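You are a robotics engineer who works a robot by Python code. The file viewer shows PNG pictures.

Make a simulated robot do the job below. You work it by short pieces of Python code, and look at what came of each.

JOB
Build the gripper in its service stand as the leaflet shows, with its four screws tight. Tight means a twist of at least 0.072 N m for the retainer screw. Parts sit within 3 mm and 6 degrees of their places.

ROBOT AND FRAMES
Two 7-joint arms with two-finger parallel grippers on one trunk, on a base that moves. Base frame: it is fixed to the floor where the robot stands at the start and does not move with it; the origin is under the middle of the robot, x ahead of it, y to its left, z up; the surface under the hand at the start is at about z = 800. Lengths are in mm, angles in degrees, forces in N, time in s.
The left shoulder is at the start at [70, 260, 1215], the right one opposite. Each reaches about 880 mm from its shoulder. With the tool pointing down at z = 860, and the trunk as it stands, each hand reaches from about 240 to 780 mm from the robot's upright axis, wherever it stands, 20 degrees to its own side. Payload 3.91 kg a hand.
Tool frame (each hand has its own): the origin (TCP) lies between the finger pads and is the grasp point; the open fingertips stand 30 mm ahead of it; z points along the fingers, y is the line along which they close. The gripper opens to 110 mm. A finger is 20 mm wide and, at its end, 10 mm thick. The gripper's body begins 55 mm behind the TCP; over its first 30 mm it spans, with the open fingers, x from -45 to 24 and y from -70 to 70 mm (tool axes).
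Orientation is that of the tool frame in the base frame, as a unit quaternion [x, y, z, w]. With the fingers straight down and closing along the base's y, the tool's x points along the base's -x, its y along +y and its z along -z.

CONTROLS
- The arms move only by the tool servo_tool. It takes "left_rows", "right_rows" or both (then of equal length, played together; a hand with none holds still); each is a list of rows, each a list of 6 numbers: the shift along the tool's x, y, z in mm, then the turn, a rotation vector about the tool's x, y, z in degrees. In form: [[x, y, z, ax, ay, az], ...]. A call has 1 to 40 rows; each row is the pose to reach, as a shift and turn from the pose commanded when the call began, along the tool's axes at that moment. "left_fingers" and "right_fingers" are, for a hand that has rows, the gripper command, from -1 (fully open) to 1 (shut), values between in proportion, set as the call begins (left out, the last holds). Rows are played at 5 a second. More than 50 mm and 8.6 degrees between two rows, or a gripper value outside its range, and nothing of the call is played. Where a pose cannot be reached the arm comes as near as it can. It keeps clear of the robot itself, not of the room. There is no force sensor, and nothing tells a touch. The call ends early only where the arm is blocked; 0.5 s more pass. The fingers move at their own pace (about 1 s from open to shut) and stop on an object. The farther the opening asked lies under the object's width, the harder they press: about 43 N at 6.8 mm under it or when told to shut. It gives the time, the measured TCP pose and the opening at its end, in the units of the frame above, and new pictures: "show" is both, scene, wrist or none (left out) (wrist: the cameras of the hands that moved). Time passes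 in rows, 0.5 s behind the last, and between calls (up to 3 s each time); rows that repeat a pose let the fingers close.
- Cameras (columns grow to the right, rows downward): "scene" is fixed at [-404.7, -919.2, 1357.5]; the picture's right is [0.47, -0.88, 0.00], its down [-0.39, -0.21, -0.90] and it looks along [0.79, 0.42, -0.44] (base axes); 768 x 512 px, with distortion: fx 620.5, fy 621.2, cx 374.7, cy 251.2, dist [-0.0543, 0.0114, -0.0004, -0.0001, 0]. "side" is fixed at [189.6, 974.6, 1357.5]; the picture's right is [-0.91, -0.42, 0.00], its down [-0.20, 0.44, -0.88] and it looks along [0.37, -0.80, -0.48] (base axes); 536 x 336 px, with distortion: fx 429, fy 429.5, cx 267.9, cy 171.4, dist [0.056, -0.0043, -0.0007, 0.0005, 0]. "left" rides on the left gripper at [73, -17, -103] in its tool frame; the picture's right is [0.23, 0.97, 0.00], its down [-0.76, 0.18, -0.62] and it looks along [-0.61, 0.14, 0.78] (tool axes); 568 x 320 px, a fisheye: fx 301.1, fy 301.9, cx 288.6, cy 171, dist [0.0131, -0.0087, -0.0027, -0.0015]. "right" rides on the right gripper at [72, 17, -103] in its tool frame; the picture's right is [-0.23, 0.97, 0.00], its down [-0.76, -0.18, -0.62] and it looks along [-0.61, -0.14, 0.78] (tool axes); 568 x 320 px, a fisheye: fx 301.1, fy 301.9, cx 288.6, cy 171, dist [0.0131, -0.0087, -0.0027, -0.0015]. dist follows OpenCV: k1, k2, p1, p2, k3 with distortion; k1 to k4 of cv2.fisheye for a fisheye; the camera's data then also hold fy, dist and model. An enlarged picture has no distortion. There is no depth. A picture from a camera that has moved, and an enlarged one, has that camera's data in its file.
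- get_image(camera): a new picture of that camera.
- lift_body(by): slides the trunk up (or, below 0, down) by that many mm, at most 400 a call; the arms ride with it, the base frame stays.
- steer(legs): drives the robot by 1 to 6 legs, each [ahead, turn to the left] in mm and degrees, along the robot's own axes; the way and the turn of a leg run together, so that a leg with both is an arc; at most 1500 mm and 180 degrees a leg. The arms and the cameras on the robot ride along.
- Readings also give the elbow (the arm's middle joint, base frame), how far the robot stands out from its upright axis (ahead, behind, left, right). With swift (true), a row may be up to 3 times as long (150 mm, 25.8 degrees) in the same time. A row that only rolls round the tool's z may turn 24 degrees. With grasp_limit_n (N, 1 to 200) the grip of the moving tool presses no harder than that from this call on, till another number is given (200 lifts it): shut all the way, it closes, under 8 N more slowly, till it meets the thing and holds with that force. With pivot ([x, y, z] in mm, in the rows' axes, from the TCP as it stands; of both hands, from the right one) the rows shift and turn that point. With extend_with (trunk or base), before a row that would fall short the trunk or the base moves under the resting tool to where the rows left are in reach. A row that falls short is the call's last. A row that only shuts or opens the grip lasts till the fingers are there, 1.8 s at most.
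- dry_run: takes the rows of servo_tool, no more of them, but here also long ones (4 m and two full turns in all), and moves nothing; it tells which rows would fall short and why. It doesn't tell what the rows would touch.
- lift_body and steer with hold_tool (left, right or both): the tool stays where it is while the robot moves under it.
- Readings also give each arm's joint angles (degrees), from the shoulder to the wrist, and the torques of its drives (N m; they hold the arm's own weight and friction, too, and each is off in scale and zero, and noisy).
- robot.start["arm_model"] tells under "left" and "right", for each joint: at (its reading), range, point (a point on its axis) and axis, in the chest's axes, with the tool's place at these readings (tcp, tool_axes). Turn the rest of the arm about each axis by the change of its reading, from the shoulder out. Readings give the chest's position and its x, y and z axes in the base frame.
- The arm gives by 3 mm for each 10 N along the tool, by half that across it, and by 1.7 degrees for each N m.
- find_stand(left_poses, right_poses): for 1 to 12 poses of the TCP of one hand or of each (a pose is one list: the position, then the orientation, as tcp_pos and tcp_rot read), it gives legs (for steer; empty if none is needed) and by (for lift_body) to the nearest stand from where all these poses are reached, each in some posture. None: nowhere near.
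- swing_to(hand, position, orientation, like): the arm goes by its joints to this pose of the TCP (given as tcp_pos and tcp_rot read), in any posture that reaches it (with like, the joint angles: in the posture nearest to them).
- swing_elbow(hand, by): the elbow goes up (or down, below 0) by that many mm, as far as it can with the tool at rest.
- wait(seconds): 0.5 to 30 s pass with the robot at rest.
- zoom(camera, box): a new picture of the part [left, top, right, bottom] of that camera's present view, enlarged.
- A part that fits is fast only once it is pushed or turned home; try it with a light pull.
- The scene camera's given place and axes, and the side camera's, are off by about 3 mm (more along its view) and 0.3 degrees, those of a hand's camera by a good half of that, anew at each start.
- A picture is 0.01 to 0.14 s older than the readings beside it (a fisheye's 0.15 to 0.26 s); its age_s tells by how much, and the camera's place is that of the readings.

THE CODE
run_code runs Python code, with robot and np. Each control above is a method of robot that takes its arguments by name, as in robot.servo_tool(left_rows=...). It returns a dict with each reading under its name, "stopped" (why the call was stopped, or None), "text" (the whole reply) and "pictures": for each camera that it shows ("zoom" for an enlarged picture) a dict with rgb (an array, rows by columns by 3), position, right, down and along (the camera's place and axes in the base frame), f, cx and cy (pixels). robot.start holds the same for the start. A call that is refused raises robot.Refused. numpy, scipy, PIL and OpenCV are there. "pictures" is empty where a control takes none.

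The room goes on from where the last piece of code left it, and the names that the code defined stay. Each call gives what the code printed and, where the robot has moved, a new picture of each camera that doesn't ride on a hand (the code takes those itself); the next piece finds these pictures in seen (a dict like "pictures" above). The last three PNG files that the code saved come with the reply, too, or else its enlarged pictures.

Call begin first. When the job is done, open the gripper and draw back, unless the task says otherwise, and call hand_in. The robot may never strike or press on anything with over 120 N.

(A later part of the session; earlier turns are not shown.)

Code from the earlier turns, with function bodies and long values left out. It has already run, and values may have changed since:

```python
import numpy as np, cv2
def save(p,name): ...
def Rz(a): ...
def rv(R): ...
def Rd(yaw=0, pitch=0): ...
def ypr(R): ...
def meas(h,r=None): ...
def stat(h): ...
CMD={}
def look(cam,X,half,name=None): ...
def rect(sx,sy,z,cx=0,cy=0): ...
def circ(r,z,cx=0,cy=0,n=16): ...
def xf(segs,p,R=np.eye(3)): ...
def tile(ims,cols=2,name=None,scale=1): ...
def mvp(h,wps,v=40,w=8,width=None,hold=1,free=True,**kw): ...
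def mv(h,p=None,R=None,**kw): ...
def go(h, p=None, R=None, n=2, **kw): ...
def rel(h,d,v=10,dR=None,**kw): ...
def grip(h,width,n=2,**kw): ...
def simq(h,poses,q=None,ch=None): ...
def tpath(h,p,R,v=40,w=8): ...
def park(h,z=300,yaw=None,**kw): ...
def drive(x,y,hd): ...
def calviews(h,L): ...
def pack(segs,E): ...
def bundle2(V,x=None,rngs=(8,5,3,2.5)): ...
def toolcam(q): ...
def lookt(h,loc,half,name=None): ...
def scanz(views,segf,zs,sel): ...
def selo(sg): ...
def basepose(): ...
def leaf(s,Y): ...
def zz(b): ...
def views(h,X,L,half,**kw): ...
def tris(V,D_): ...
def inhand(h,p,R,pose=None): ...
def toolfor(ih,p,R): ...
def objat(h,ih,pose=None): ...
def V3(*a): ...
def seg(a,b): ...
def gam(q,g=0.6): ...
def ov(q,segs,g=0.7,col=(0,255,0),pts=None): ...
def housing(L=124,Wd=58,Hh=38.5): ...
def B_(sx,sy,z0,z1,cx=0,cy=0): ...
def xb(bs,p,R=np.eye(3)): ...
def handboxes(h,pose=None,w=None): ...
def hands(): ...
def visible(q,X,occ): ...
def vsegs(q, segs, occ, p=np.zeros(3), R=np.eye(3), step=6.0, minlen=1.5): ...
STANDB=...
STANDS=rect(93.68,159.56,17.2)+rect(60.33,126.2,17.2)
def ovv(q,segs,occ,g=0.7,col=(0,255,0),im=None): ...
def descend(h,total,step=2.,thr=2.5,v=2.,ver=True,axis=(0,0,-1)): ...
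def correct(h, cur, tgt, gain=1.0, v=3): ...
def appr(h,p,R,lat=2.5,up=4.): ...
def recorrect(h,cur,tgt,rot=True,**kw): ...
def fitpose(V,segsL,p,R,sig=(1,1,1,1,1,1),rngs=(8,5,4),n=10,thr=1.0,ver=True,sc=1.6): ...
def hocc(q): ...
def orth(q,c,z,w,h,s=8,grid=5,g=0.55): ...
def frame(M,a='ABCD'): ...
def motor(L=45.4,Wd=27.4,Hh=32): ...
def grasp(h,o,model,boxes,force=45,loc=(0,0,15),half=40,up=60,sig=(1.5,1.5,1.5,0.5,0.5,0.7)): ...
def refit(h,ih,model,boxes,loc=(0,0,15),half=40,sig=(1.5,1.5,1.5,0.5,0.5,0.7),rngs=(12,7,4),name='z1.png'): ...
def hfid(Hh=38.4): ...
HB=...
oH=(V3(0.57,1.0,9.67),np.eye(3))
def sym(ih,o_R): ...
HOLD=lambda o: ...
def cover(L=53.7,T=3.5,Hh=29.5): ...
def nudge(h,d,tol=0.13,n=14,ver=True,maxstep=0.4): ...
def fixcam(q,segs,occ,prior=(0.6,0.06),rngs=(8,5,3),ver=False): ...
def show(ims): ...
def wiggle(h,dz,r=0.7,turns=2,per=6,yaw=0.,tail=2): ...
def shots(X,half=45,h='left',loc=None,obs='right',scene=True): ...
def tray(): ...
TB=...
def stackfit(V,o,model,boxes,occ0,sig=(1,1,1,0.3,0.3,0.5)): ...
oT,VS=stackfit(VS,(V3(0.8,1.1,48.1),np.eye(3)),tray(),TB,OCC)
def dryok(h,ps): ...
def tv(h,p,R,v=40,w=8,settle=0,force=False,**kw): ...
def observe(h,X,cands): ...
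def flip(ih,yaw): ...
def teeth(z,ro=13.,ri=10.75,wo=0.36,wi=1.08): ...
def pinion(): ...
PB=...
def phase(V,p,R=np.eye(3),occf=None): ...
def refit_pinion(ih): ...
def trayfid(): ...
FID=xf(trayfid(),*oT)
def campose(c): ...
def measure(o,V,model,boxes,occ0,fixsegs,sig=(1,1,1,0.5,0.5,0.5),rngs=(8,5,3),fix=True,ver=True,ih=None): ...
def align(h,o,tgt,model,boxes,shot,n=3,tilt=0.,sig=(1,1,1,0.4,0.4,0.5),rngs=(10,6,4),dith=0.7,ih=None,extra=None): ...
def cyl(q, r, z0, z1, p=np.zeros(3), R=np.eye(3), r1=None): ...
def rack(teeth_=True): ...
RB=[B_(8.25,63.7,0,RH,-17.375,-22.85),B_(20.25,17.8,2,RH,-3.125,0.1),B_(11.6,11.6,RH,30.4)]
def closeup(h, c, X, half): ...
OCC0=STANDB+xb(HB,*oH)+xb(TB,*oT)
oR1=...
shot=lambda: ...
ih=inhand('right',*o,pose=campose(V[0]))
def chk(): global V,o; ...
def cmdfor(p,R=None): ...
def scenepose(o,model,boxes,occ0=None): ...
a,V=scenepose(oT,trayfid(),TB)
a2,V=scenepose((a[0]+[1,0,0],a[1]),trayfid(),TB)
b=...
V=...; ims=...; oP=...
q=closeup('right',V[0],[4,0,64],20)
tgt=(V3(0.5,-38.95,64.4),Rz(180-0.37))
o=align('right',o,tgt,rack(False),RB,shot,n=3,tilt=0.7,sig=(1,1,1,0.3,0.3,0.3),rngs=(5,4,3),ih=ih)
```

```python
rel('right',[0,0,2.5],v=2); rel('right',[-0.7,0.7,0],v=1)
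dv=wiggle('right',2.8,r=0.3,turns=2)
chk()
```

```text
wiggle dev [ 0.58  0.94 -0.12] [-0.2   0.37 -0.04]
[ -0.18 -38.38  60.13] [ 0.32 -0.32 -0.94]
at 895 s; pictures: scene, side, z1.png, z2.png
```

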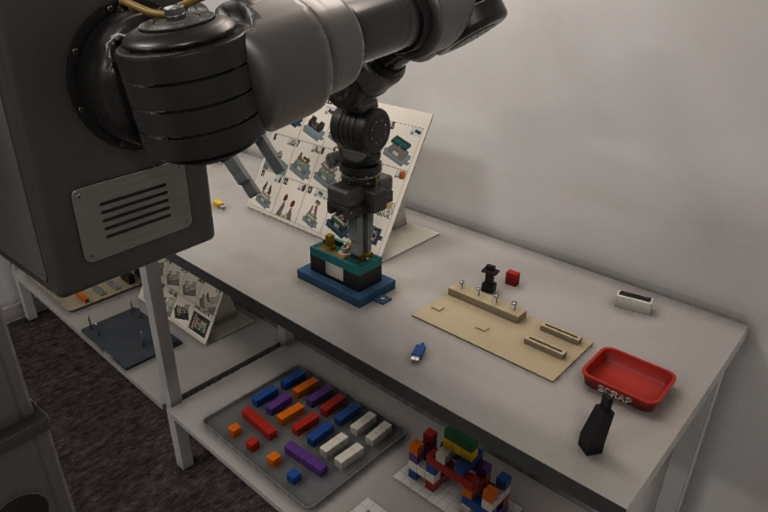

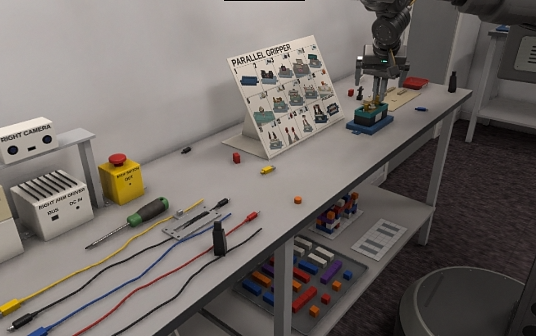

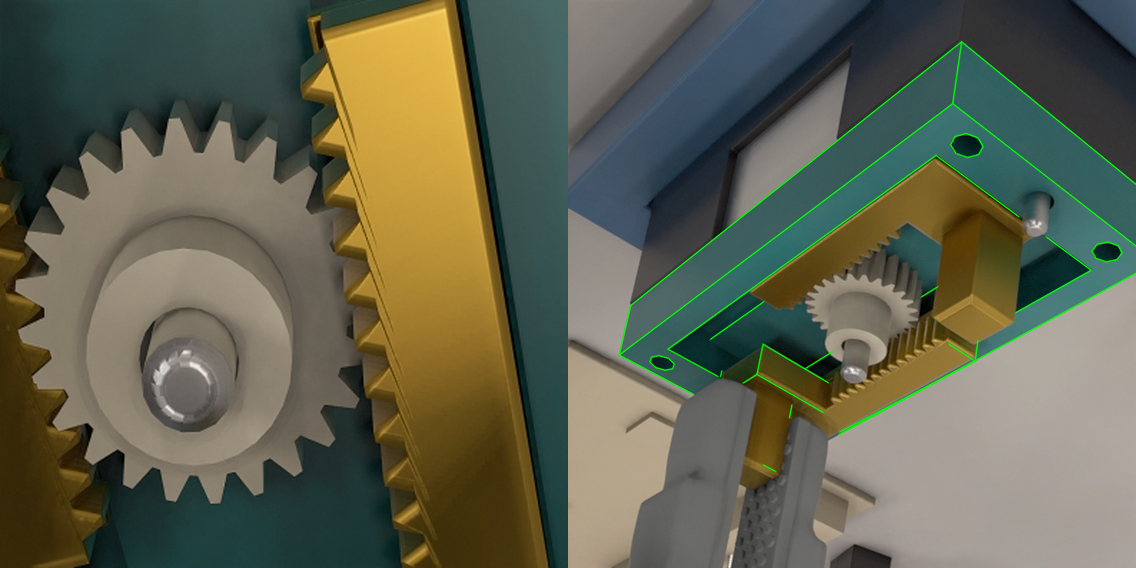

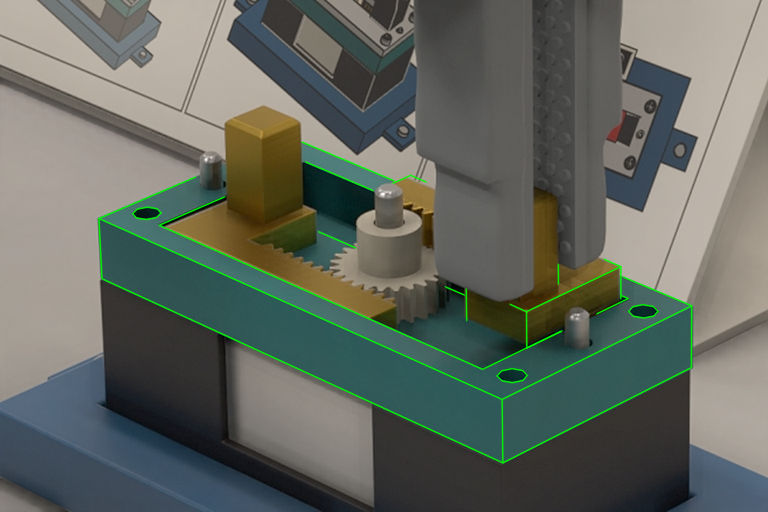

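```python
rel('right',[0.3,-0.3,0],dR=Rz(0.3),v=1)
dv=wiggle('right',3.5,r=0.35,turns=2)
if dv[2]<2: dv=wiggle('right',5.0,r=0.35,turns=2)
chk()
```

```text
wiggle dev [-0.52  1.13 -0.32] [-0.2   0.36 -0.34]
wiggle dev [0.14 0.58 0.68] [-0.2   0.36 -0.34]
[  0.09 -38.36  52.12] [ 0.63 -0.3   0.01]
at 902 s; pictures: scene, side, z1.png, z2.png
```

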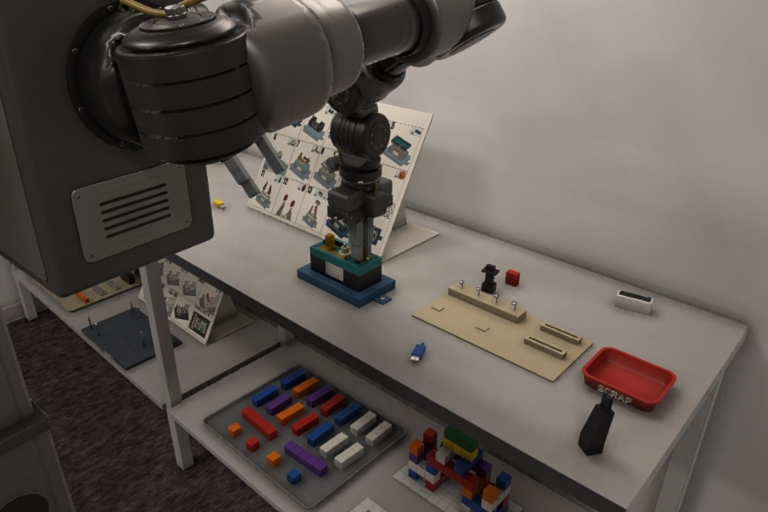

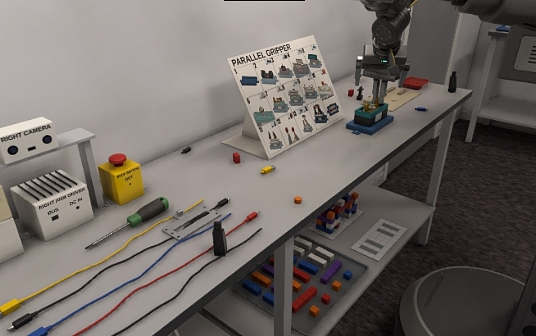

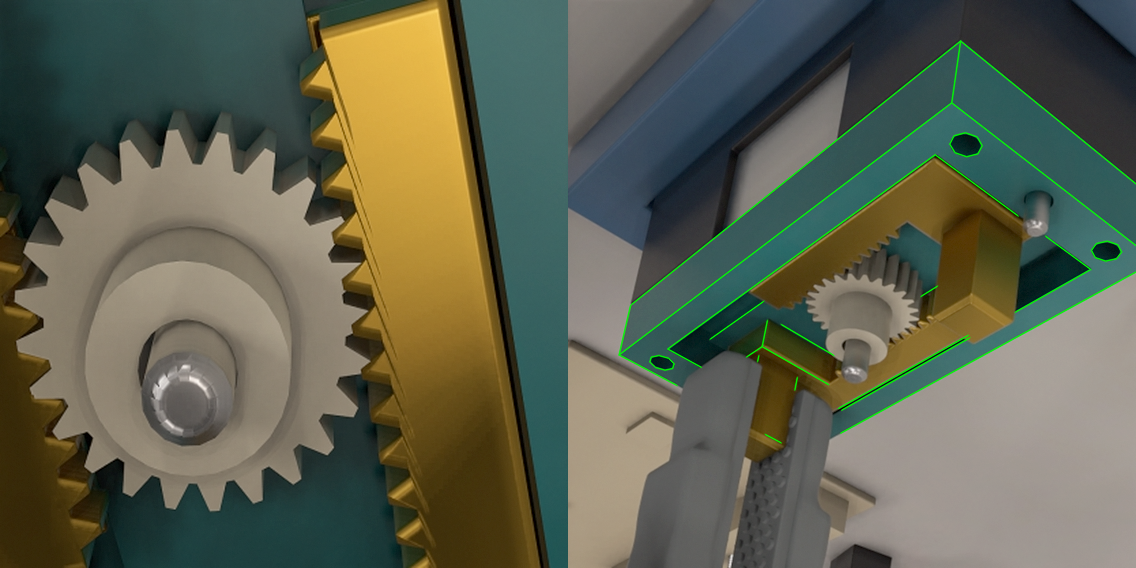

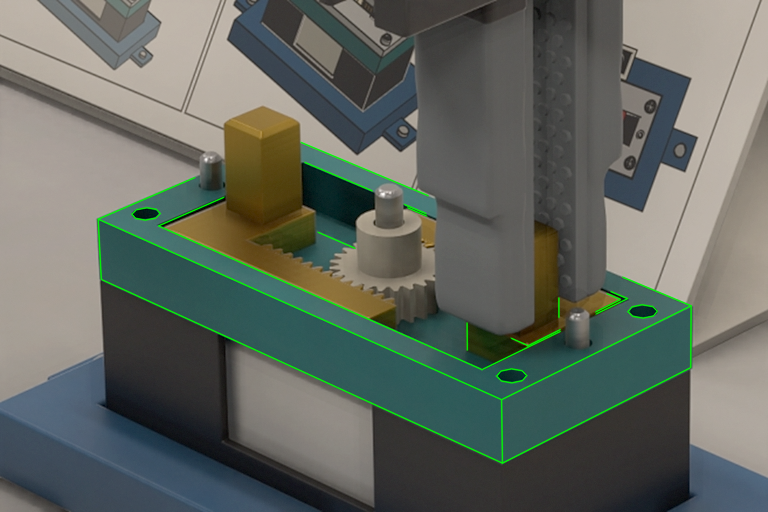

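```python
print(grip('right',22,5)); rel('right',[0,0,50],v=10); rel('right',[0,20,40],v=20,width=110)
oR2=(V3(0.1,-38.4,52.3),Rz(180-0.4))
V=[look('right',[0,0,62],66),look('left',[0,0,62],60),look('scene',[0,0,65],55)]
oR2,V,ims=measure(oR2,V,rack(),RB,OCC0+xb(PB[:9],*oP)+xb(RB,*oR1),FID,sig=(1,1,1,0.3,0.3,0.5),rngs=(5,4,3),ver=False); print(oR2[0],rv(oR2[1]@Rz(180)))
oR1,V,ims=measure(oR1,V,rack(),RB,OCC0+xb(PB[:9],*oP)+xb(RB,*oR2),FID,sig=(1,1,1,0.3,0.3,0.5),rngs=(5,4,3),fix=False)
tile([gam(V[0],0.8),gam(V[2],0.8)],2,'z1.png')
park('right',z=280); park('left',z=280)
drive(-505,600,-20)
X=V3(33,773,5)
VR_=views('left',X,[(-40,5,270,22),(-120,0,270,24),(-210,0,270,24),(-290,0,270,24)],72)
tile([gam(v,1.0) for v in VR_],2,'z2.png');
```

```text
22.0
[ -0.08 -38.41  52.45] [-0.37  0.52 -0.36]
pose [ 0.81 40.23 52.34] [ 0.08 -0.17 -0.41] fit moved [-0.13 -0.03  0.12]
base [-501.23   -1.64  -91.68]
base [-504.79   -1.44  -89.58]
base [-505.    598.04  -89.08]
base [-511.73  602.77  -21.88]
at 944 s; pictures: scene, side, z1.png, z2.png
```

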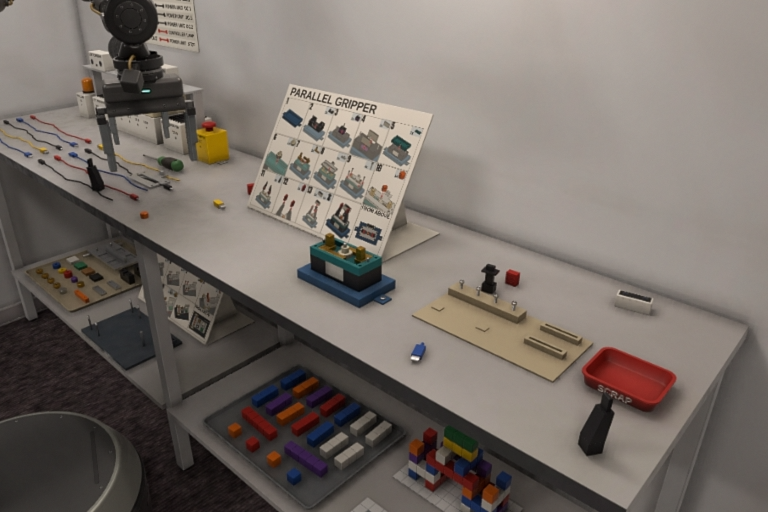

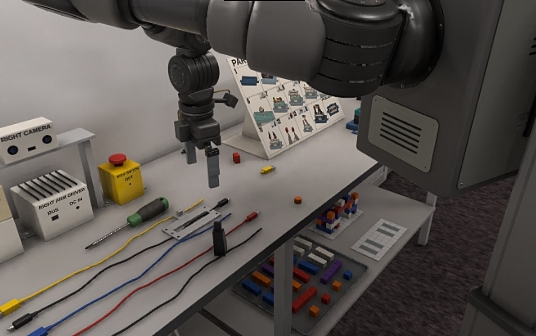

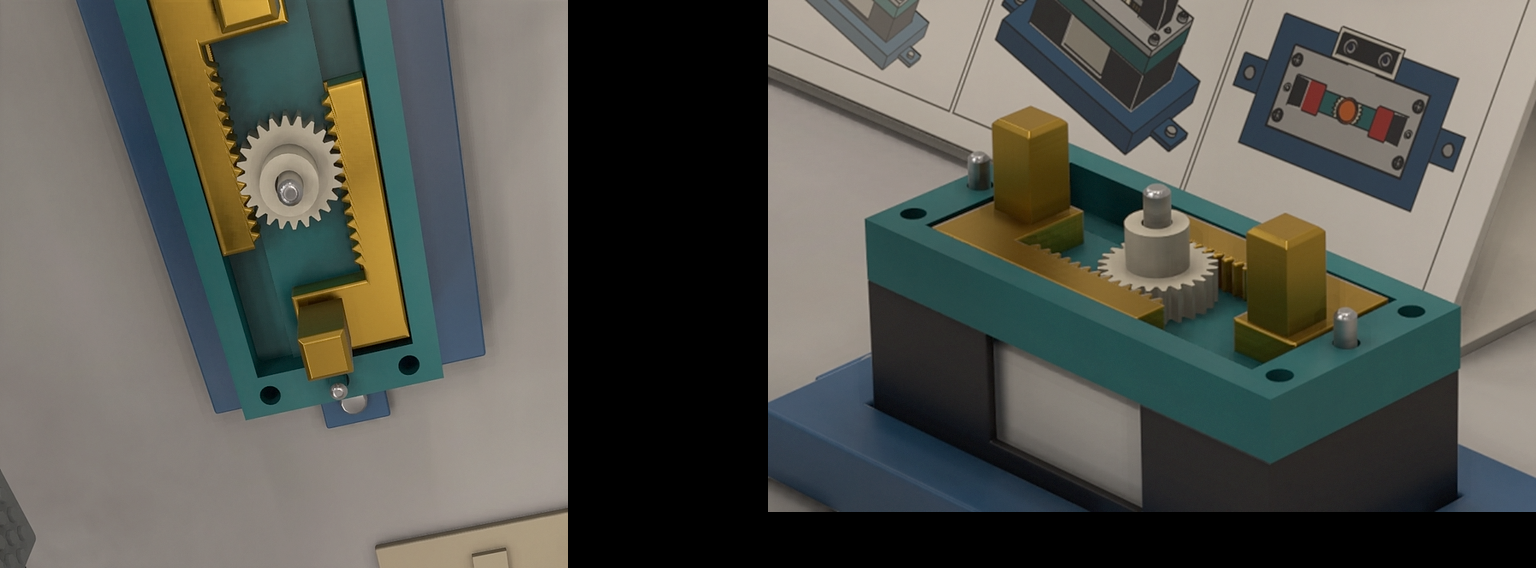

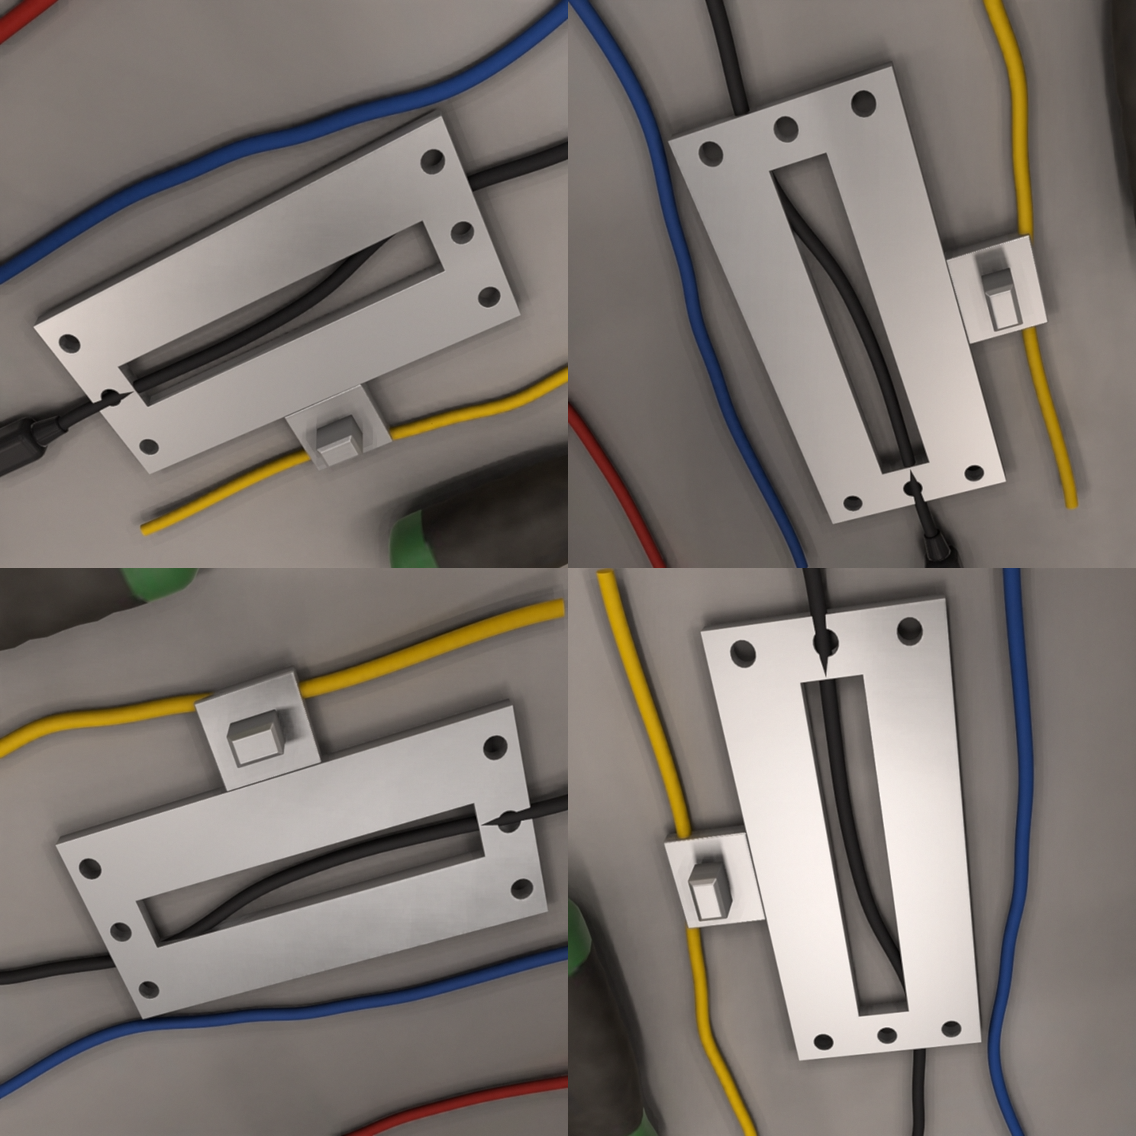

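```python
Rt=tris(VR_,dict(A=[(35,326),(265,524),(547,342),(377,32)],B=[(441,117),(102,141),(144,452),(412,473)],C=[(151,474),(437,482),(512,139),(134,64)],D=[(520,314),(323,67),(58,276),(231,493)],
 sA=[(119,365),(315,473),(484,287),(295,106)],sB=[(423,221),(202,171),(157,379),(341,442)],sC=[(148,406),(360,463),(475,235),(233,115)],sD=[(444,270),(258,153),(136,333),(290,448)],
 hA=[(69.5,343.5),(284.5,503.5),(521.5,321),(341.5,63)],hD=[(489,297),(295,104),(90,300),(255.5,474)],pB=[(462,232),(218,129),(120.5,364),(319,467.5)],
 t1=[(392,438),(462,236),(196,136),(122,360)],t2=[None,(479,322),(296,104),(97,275)],t3=[(362,386),(379,260),(228,222),(197,351)],ten=[(338,453),(437,311),(253,177),(140,333)],
 e1=[(357,440),(422,293),(229,170),(129,353)][:0]+[None,(419,294),(228,170),None],Bb=[(440,109),(101,133),None,None],Ab=[(36,319),None,None,(377,27)]))
d=Rt['B']-Rt['A']+Rt['D']-Rt['C']; ry=np.degrees(np.arctan2(-d[0],d[1])); rc=np.mean([Rt[k] for k in'ABCD'],0); print(rc,ry)
for k,v in Rt.items(): print(k,(v-np.r_[rc[:2],0])@Rz(ry))
```

```text
A [  3.69 706.97   6.23] [0.37, 0.52, 0.24, 0.51]
B [  3.76 829.86   6.56] [0.52, 0.53, 0.64, 0.29]
C [ 60.83 706.99   6.81] [0.65, 0.27, 0.02, 0.63]
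D [ 61.   829.92   6.42] [0.46, 0.16, 0.57, 0.35]
sA [ 24.77 720.67   5.6 ] [0.31, 0.5, 0.09, 0.5]
sB [ 24.85 816.2    6.23] [0.62, 0.39, 0.08, 0.68]
sC [ 39.72 720.55   6.4 ] [0.44, 0.23, 0.26, 0.34]
sD [ 39.92 816.15   6.37] [0.32, 0.22, 0.1, 0.11]
hA [ 12.36 712.62   6.35] [0.2, 0.23, 0.14, 0.33]
hD [ 52.28 824.19   6.43] [0.42, 0.19, 0.15, 0.37]
pB [ 32.32 824.27   6.34] [0.31, 0.28, 0.05, 0.29]
t1 [ 83.61 781.09   5.8 ] [0.48, 0.74, 0.25, 0.52]
t2 [ 83.49 755.49   6.03] [0.33, 0.34, 0.44]
t3 [ 61.69 781.     6.48] [0.79, 0.09, 0.35, 0.56]
ten [ 73.22 768.31  18.17] [0.06, 0.49, 0.63, 0.66]
e1 [ 72.87 773.55  14.63] [3.21, 3.21]
Bb [  3.57 830.64   2.03] [0.06, 0.06]
Ab [  3.17 706.81   2.39] [0.17, 0.17]
[ 32.32 768.43   6.5 ] -0.05481237153279313
A [-28.57 -61.49   6.23]
B [-28.62  61.39   6.56]
C [ 28.57 -61.42   6.81]
D [28.62 61.51  6.42]
sA [ -7.5  -47.77   5.6 ]
sB [-7.52 47.76  6.23]
sC [  7.45 -47.88   6.4 ]
sD [ 7.55 47.72  6.37]
hA [-19.91 -55.84   6.35]
hD [19.91 55.78  6.43]
pB [-0.06 55.83  6.34]
t1 [51.28 12.71  5.8 ]
t2 [ 51.18 -12.9    6.03]
t3 [29.36 12.6   6.48]
ten [40.9  -0.08 18.17]
e1 [40.55  5.16 14.63]
Bb [-28.81  62.18   2.03]
Ab [-29.09 -61.65   2.39]
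at 944 s; pictures: none, as the robot has not moved
```

```python
PT=4.8
def retainer(holes=True):
    P=[(-28.65,-61.5),(28.65,-61.5),(28.65,-12.8),(51.3,-12.8),(51.3,12.8),(28.65,12.8),(28.65,61.5),(-28.65,61.5)]; s=[]
    for i in range(8):
        a,b=P[i],P[(i+1)%8]; s+=[seg([*a,PT],[*b,PT]),seg([*a,0],[*b,0])]
    s+=rect(15.05,95.6,PT)
    if holes:
        for y in(-55.85,55.85):
            for x in(-19.9,0,19.9): s+=circ(3.1,PT,x,y,8)
    return s
EB=[B_(21.1,123,0,PT,18.1),B_(21.1,123,0,PT,-18.1),B_(15.1,13.7,0,PT,0,54.65),B_(15.1,13.7,0,PT,0,-54.65),B_(22.7,25.6,0,PT,40),B_(7,12,PT,PT+11.7,40.9)]
oe=(np.r_[rc[:2],1.2],Rz(ry)); g=np.r_[rc[:2],0]+[11.35,0,0]
tv('left',g+[0,0,120],Rd(-90),width=94,settle=1)
mv('left',g+[0,0,37],Rd(-90),v=15); go('left',g+[0,0,37],Rd(-90),n=1); stat('left')
q=lookt('left',[15,0,30],68); occ=hands()+xb(EB,*oe)
o2=fitpose([q],vsegs(q,retainer(),occ,*oe),*oe,sig=(1.5,1.5,1.5,0.1,0.1,1),rngs=(10,6,4),n=5); e=inhand('left',*o2,pose=q['tool'])[0]; print(o2[0],rv(o2[1]),e)
save(ov(q,xf(retainer(),*o2)),'z1.png')
rel('left',CMD['left'][1]@[e[0],e[1]+11.35,0],v=1)
descend('left',9,step=1,thr=1.8)
look('side',g+[0,0,10],60,'z2.png');
```

```text
left p [ 43.32 768.21  36.9 ] ypr [-90.05  -0.18   0.14] w 94.1 q [85.5, 49.3, -116.8, 106.6, -61.7, -11.4, 77.2] dcmd [-0.35 -0.23 -0.1 ]
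fit d [-0.07  0.34 -0.27  0.08  0.02  0.07] n 371 med 0.30 inl 0.97
[ 32.25 768.77   0.93] [0.08 0.02 0.02] [  0.44 -10.99  35.24]
descend [(1, -0.4, 0.1, 0.1), (2, 0.4, 0.9, 0.1), (3, -1.2, 0.4, 0.1), (4, -1.3, 0.7, 1.1), (5, 0.3, 1.3, 0.6), (6, -1.5, 0.0, 1.1), (7, -1.4, -0.0, 2.1)] tilt [ 0.25 -0.05  0.02]
at 959 s; pictures: scene, side, z1.png, z2.png
```

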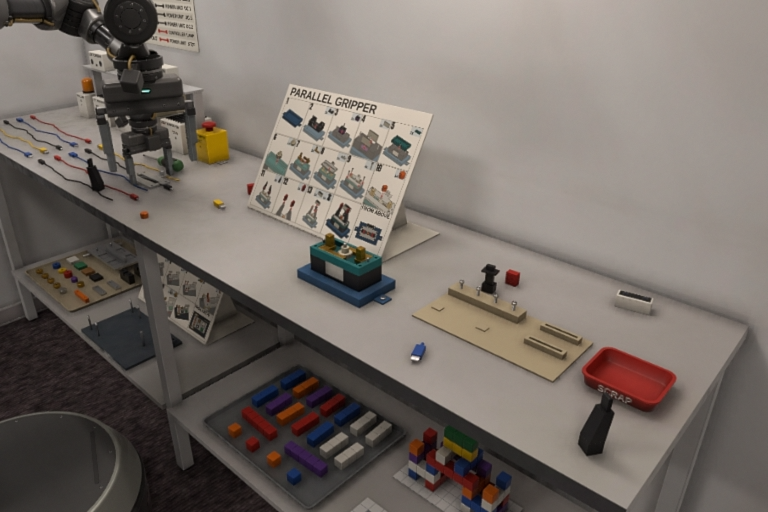

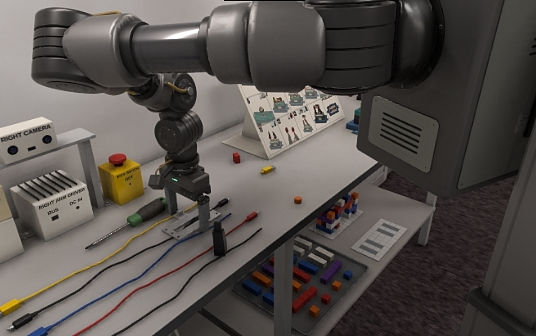

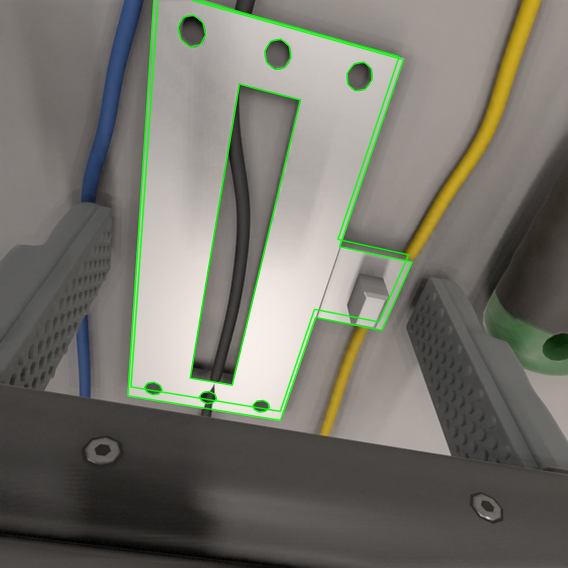

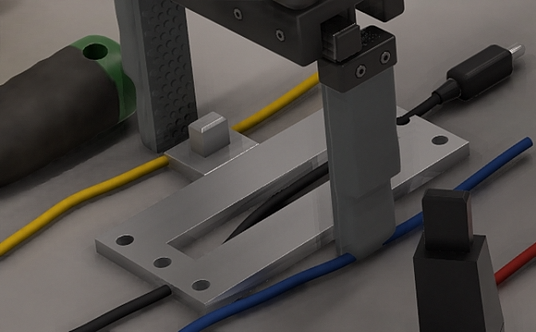

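```python
rel('left',[0,0,1.9],v=1)
print(grip('left',0,8,grasp_limit_n=45)); ih=(V3(0,-11.35,30.3),Rd(-90).T)
rel('left',[0,0,10],v=2); rel('left',[0,0,110],v=15)
ih=refit('left',ih,retainer(),EB,loc=(15,0,25),half=68,name='z1.png',sig=(1.5,1,1.5,1,1,0.7))
look('side',CMD['left'][0]-[0,0,25],60,'z2.png');
```

```text
80.0
fit d [-0.08 -0.01  0.58  0.28  0.08  0.11] n 273 med 0.44 inl 0.97
in hand [ -0.08 -11.36  30.88] [-89.89  -0.28  -0.08] w 80.0
at 967 s; pictures: scene, side, z1.png, z2.png
```

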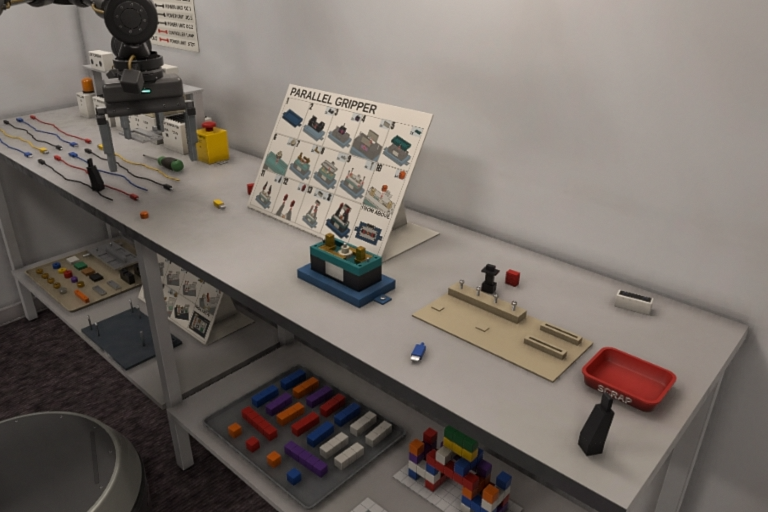

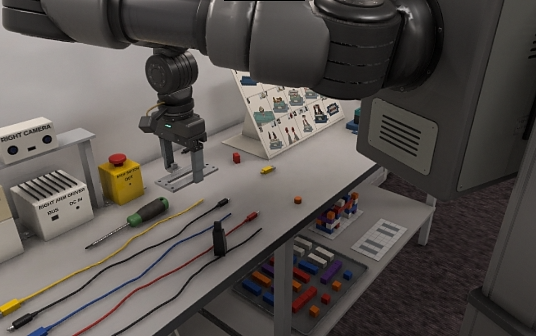

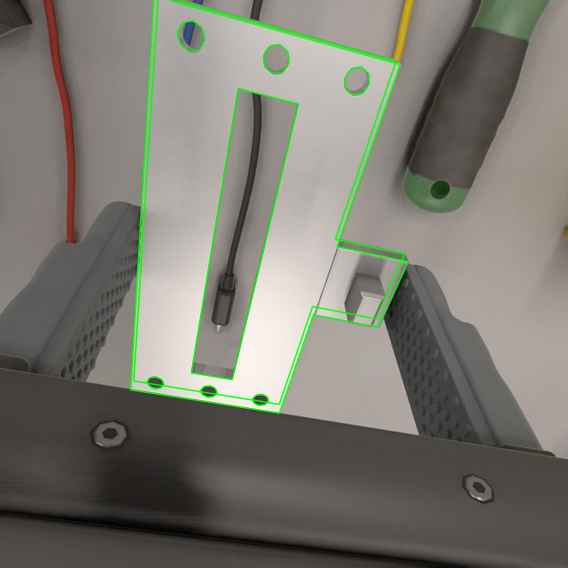

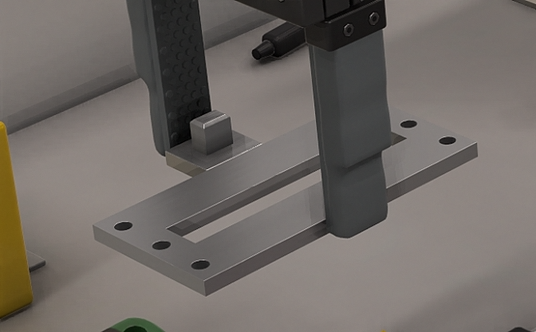

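```python
park('left',z=280); drive(-510,0,0)
OCC=OCC0+xb(PB[:9],*oP)+[B_(4.5,4.5,48,80.3,0.4,0.6)]+xb(RB,*oR1)+xb(RB,*oR2)
tgt=(V3(0.05,0.75,87),Rz(-0.37)); tp,tR=toolfor(ih,*tgt); print(tp,ypr(tR))
tv('left',tp+[0,0,50],tR); go('left',tp,tR)
observe('right',[0,-10,70],[(60,32,330,20),(70,32,330,20),(80,32,330,20),(90,32,330,20)])
shot=lambda: [lookt('left',[25,-8,42],60),look('right',[0,-15,72],65),look('scene',[0,0,70],58)]
FID=xf(trayfid()[:-2],*oT)+xf([s for s in hfid() if abs(s[0][2]-s[1][2])>5 and abs(s[0][1])>60],oT[0]*[1,1,0]+[-0.5,0,9.75],oT[1])
o,V,ims=measure(objat('left',ih),shot(),retainer(),EB,OCC,FID,sig=(1,1,1,0.5,0.5,0.5),rngs=(10,6,4)); show(ims)
```

```text
base [-509.59  604.06  -90.08]
base [-506.64    0.45  -90.38]
base [-510.12    1.08    0.12]
[ 11.26   0.82 117.93] [-90.26   0.08   0.28]
observer (60, 32, 330, 20) [ -72.2  -135.06  223.97]
pose [ 0.22  2.79 84.9 ] [ 0.07 -0.61 -0.88] fit moved [ 0.57  0.59 -1.5 ]
at 991 s; pictures: scene, side, z1.png, z2.png
```

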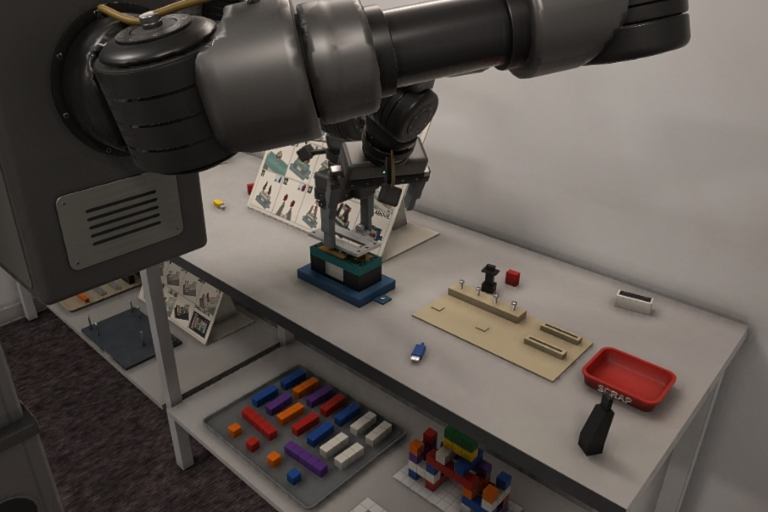

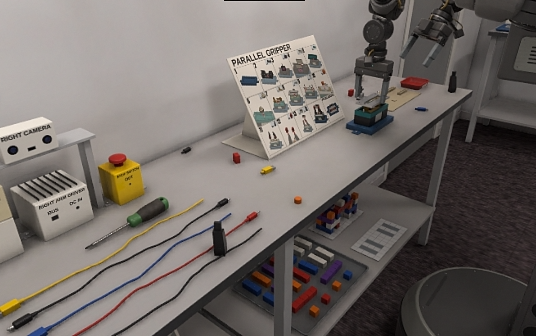

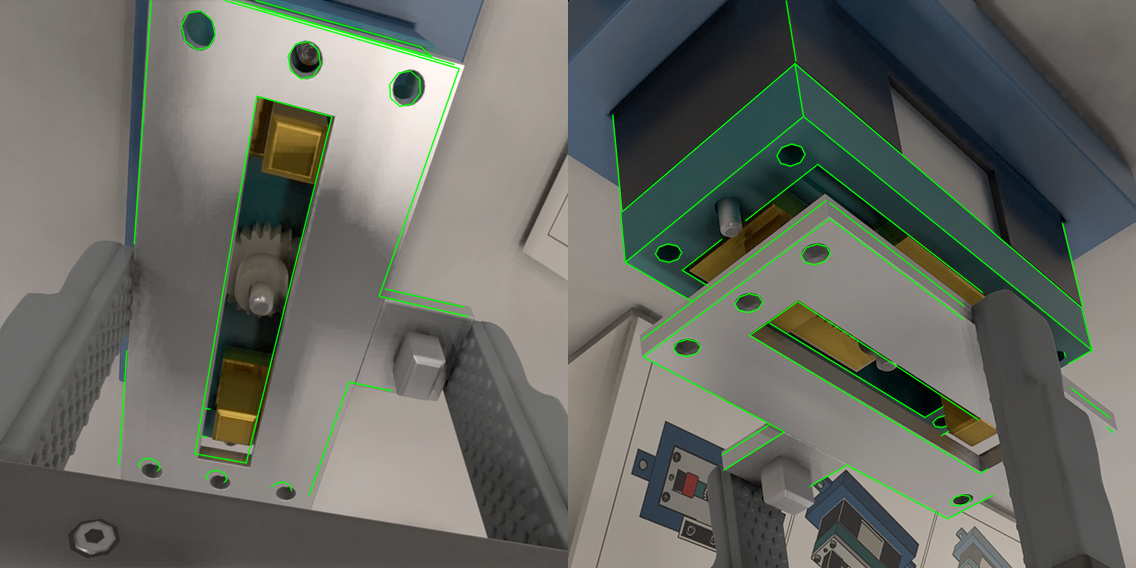

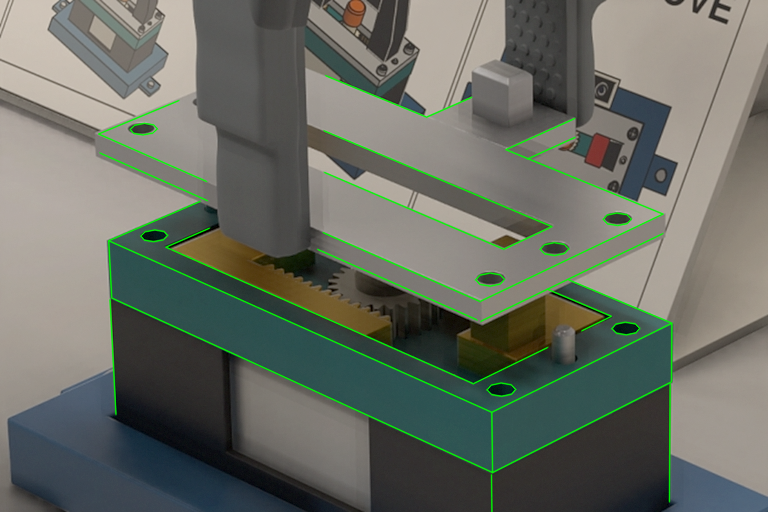

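```python
PT=5.4; ih=(ih[0]+[0,0,0.6],ih[1])
EB=[B_(21.1,123,0,PT,18.1),B_(21.1,123,0,PT,-18.1),B_(15.1,13.7,0,PT,0,54.65),B_(15.1,13.7,0,PT,0,-54.65),B_(22.7,25.6,0,PT,40),B_(7,12,PT,PT+11.7,40.9)]
rel('left',[0,0,2],v=2)
observe('right',[0,-10,70],[(125,32,330,20),(115,32,330,20),(105,32,330,20)])
shot=lambda: [look('right',[5,-10,72],68),look('scene',[0,0,70],58)]
o,V,ims=measure((o[0]+[0,0,1.4],o[1]),shot(),retainer(),EB,OCC,FID,sig=(1.5,1.5,1.5,0.5,0.5,0.5),rngs=(10,6,4))
tgt=(V3(0.05,0.75,86),Rz(-0.37))
o=align('left',o,tgt,retainer(),EB,shot,n=3,tilt=1,sig=(1.5,1.5,1.5,0.5,0.5,0.5),rngs=(10,6,4))
```

```text
observer (125, 32, 330, 20) [  82.83 -128.29  223.97]
pose [-0.65  1.69 86.53] [ 0.05 -0.26 -0.48] fit moved [-0.86 -1.1   0.23]
pose [-0.64  1.71 86.52] [ 0.06 -0.23 -0.49] fit moved [ 0.    0.02 -0.01]
pose [ 0.39  1.08 87.03] [-0.29  0.12 -0.48] fit moved [0.34 0.33 0.33]
pose [ 0.03  1.81 87.46] [-0.29  0.13 -0.49] fit moved [-0.02  1.06  0.06]
ALIGN scatter [0.52 0.14 0.14] tilt left [-0.  0. -0.]
at 997 s; pictures: scene, side, z1.png
```

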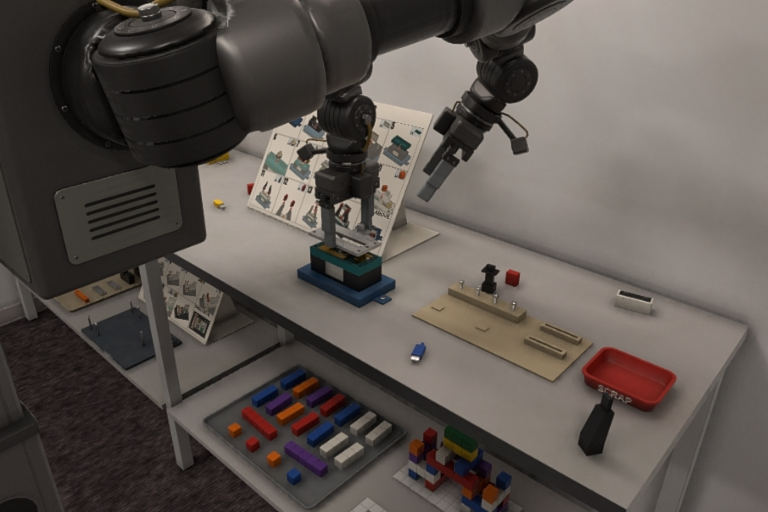

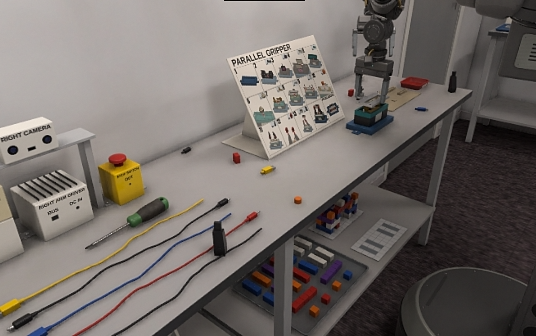

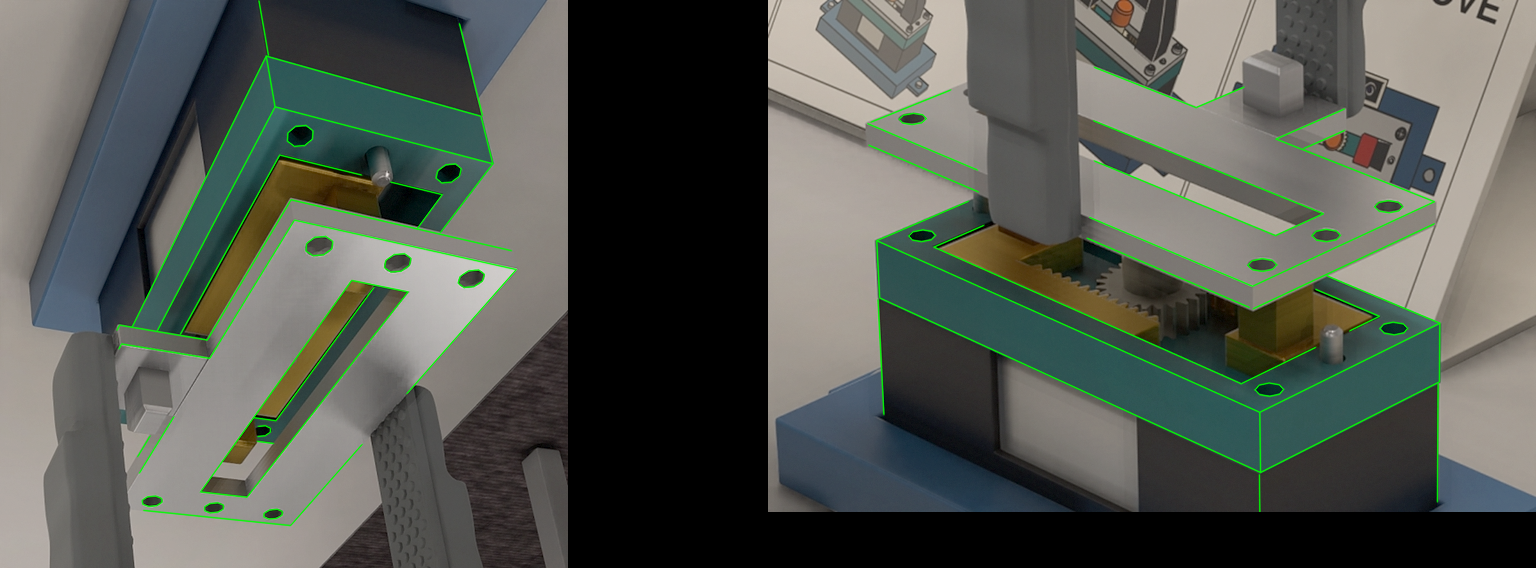

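```python
descend('left',11.5,step=3,thr=3)
tgt=(V3(0.1,0.75,74.3),Rz(-0.37))
o=align('left',(V3(0.05,0.75,74.5),o[1]),tgt,retainer(),EB,shot,n=2,tilt=0.5,sig=(1.5,1.5,1.5,0.5,0.5,0.5),rngs=(10,6,4),dith=0.5)
dv=wiggle('left',3,r=0.4,turns=2)
if dv[2]<2: dv=wiggle('left',3.5,r=0.45,turns=2)
o,V,ims=measure((V3(0.05,0.75,68.3+max(dv[2],0)),o[1]),shot(),retainer(),EB,OCC,FID,sig=(1.5,1.5,2.5,1,1,0.5),rngs=(14,8,4)); show(ims)
lookt('left',[20,-8,35],55,'z2.png');
```

```text
descend [(3, -1.0, -0.7, -2.3), (6, -0.4, 1.1, -1.7), (9, -0.5, 1.7, -1.1), (11.5, -0.6, 1.2, -1.6)] tilt [-0.15 -0.09 -0.1 ]
pose [-0.35  1.73 74.11] [-0.01 -0.24 -0.45] fit moved [-0.4   0.98 -0.39]
pose [ 0.5   0.91 74.65] [ 0.05 -0.24 -0.43] fit moved [ 0.4   0.16 -0.15]
ALIGN scatter [0.08 0.2  0.08] tilt left [ 0.01 -0.09 -0.  ]
wiggle dev [-1.15  2.09 -1.72] [-0.14 -0.31 -0.21]
wiggle dev [-1.41  1.51 -0.62] [ 0.02 -0.29 -0.21]
pose [-0.34  0.21 68.41] [ 0.19 -0.26 -0.5 ] fit moved [-0.39 -0.54  0.11]
at 1009 s; pictures: scene, side, z1.png, z2.png
```

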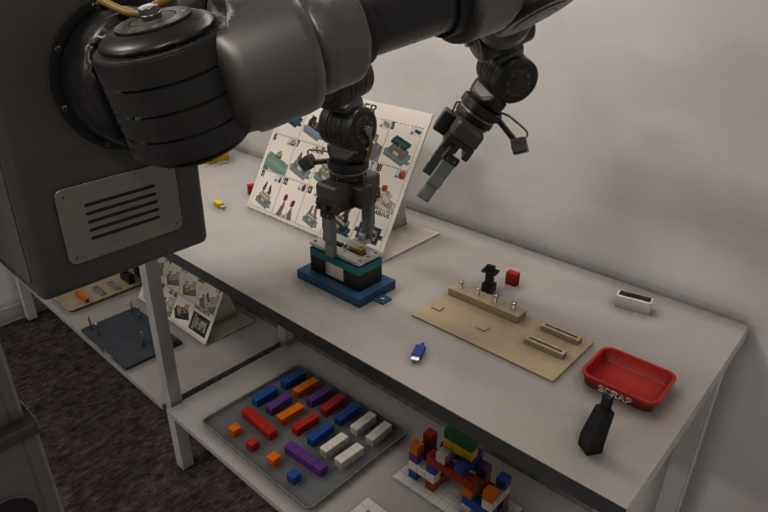

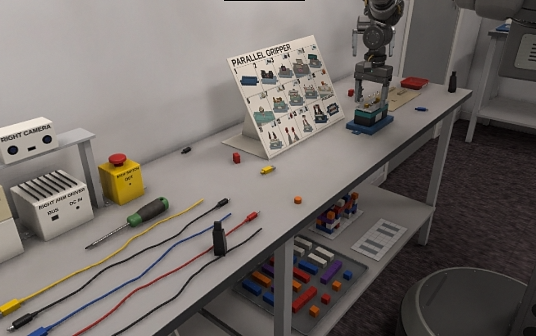

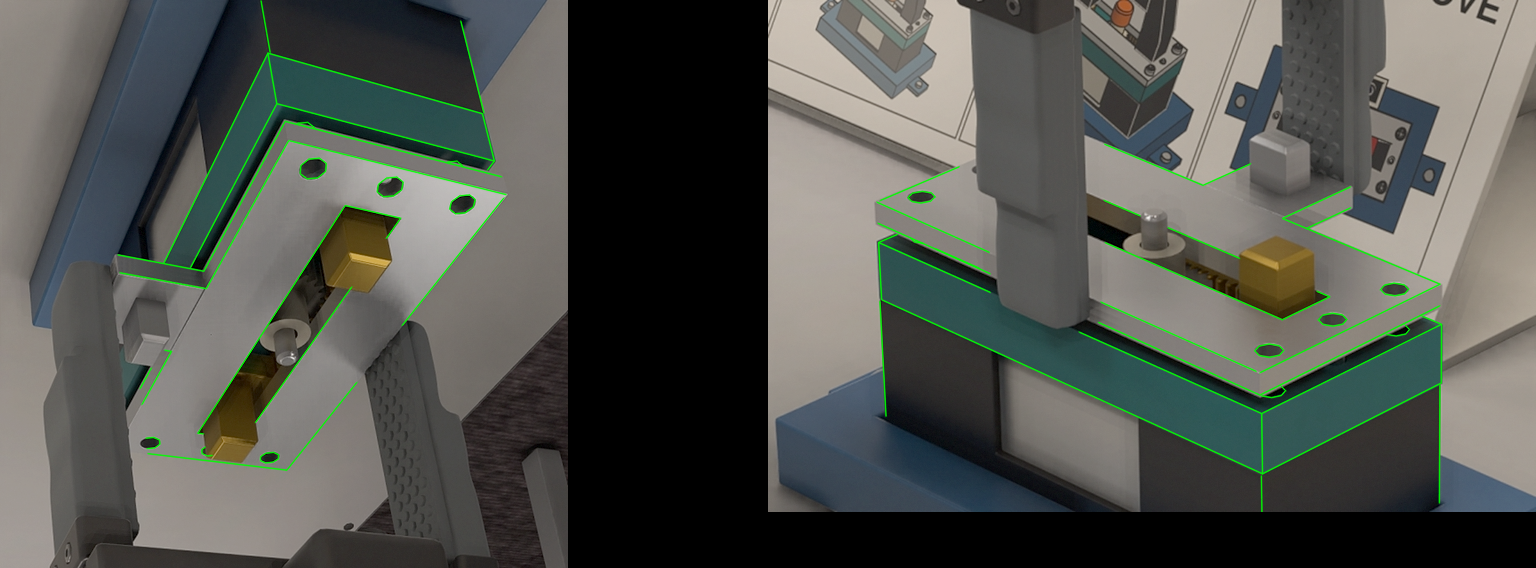

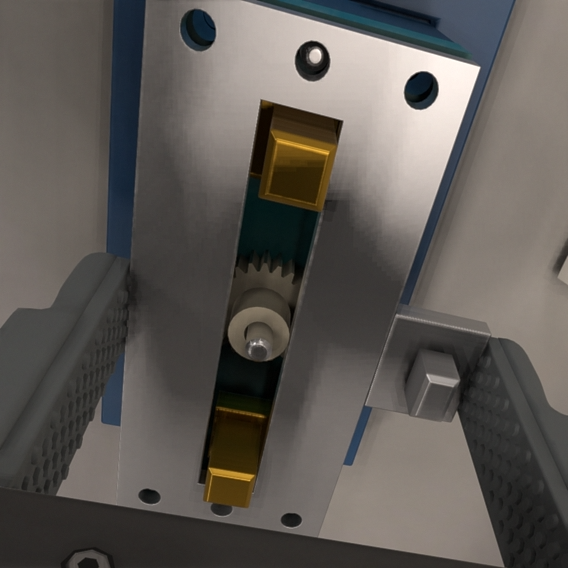

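```python
rel('left',[0.3,0.2,-3],v=1.5); descend('left',4.5,step=1.5,thr=1.5)
o,V,ims=measure((V3(0.05,0.75,63.3),o[1]),shot(),retainer(),EB,OCC,FID,sig=(1.5,1.5,2.5,1,1,0.5),rngs=(14,8,4))
assert o[0][2]<64.2
rel('left',[0,0,1.5],v=1); print(grip('left',94,5)); rel('left',[0,0,60],v=15)
o,V,ims=measure(o,shot(),retainer(),EB,OCC,FID,sig=(1.5,1.5,2.5,1,1,0.5),rngs=(14,8,4)); show(ims); oE=o
park('left',z=280,width=110)
X=V3(103,-237,28)
tv('right',[60,-200,190],Rd(90))
VSc=views('right',X,[(30,5,220,22),(110,0,220,24),(190,0,220,24),(280,0,220,24)],68)
tile([gam(v,0.9) for v in VSc],2,'z2.png');
```

```text
descend [(1.5, -1.7, 1.7, -0.2), (3.0, -1.4, 1.7, 0.8), (4.5, -0.0, 1.2, 1.4)] tilt [-0.21  0.17 -0.37]
pose [ 0.09  0.43 63.94] [-0.01  0.05 -0.58] fit moved [ 0.04 -0.32  0.64]
94.0
pose [ 0.09  0.62 63.88] [ 0.01  0.04 -0.56] fit moved [-0.01  0.19 -0.06]
at 1035 s; pictures: scene, side, z1.png, z2.png
```

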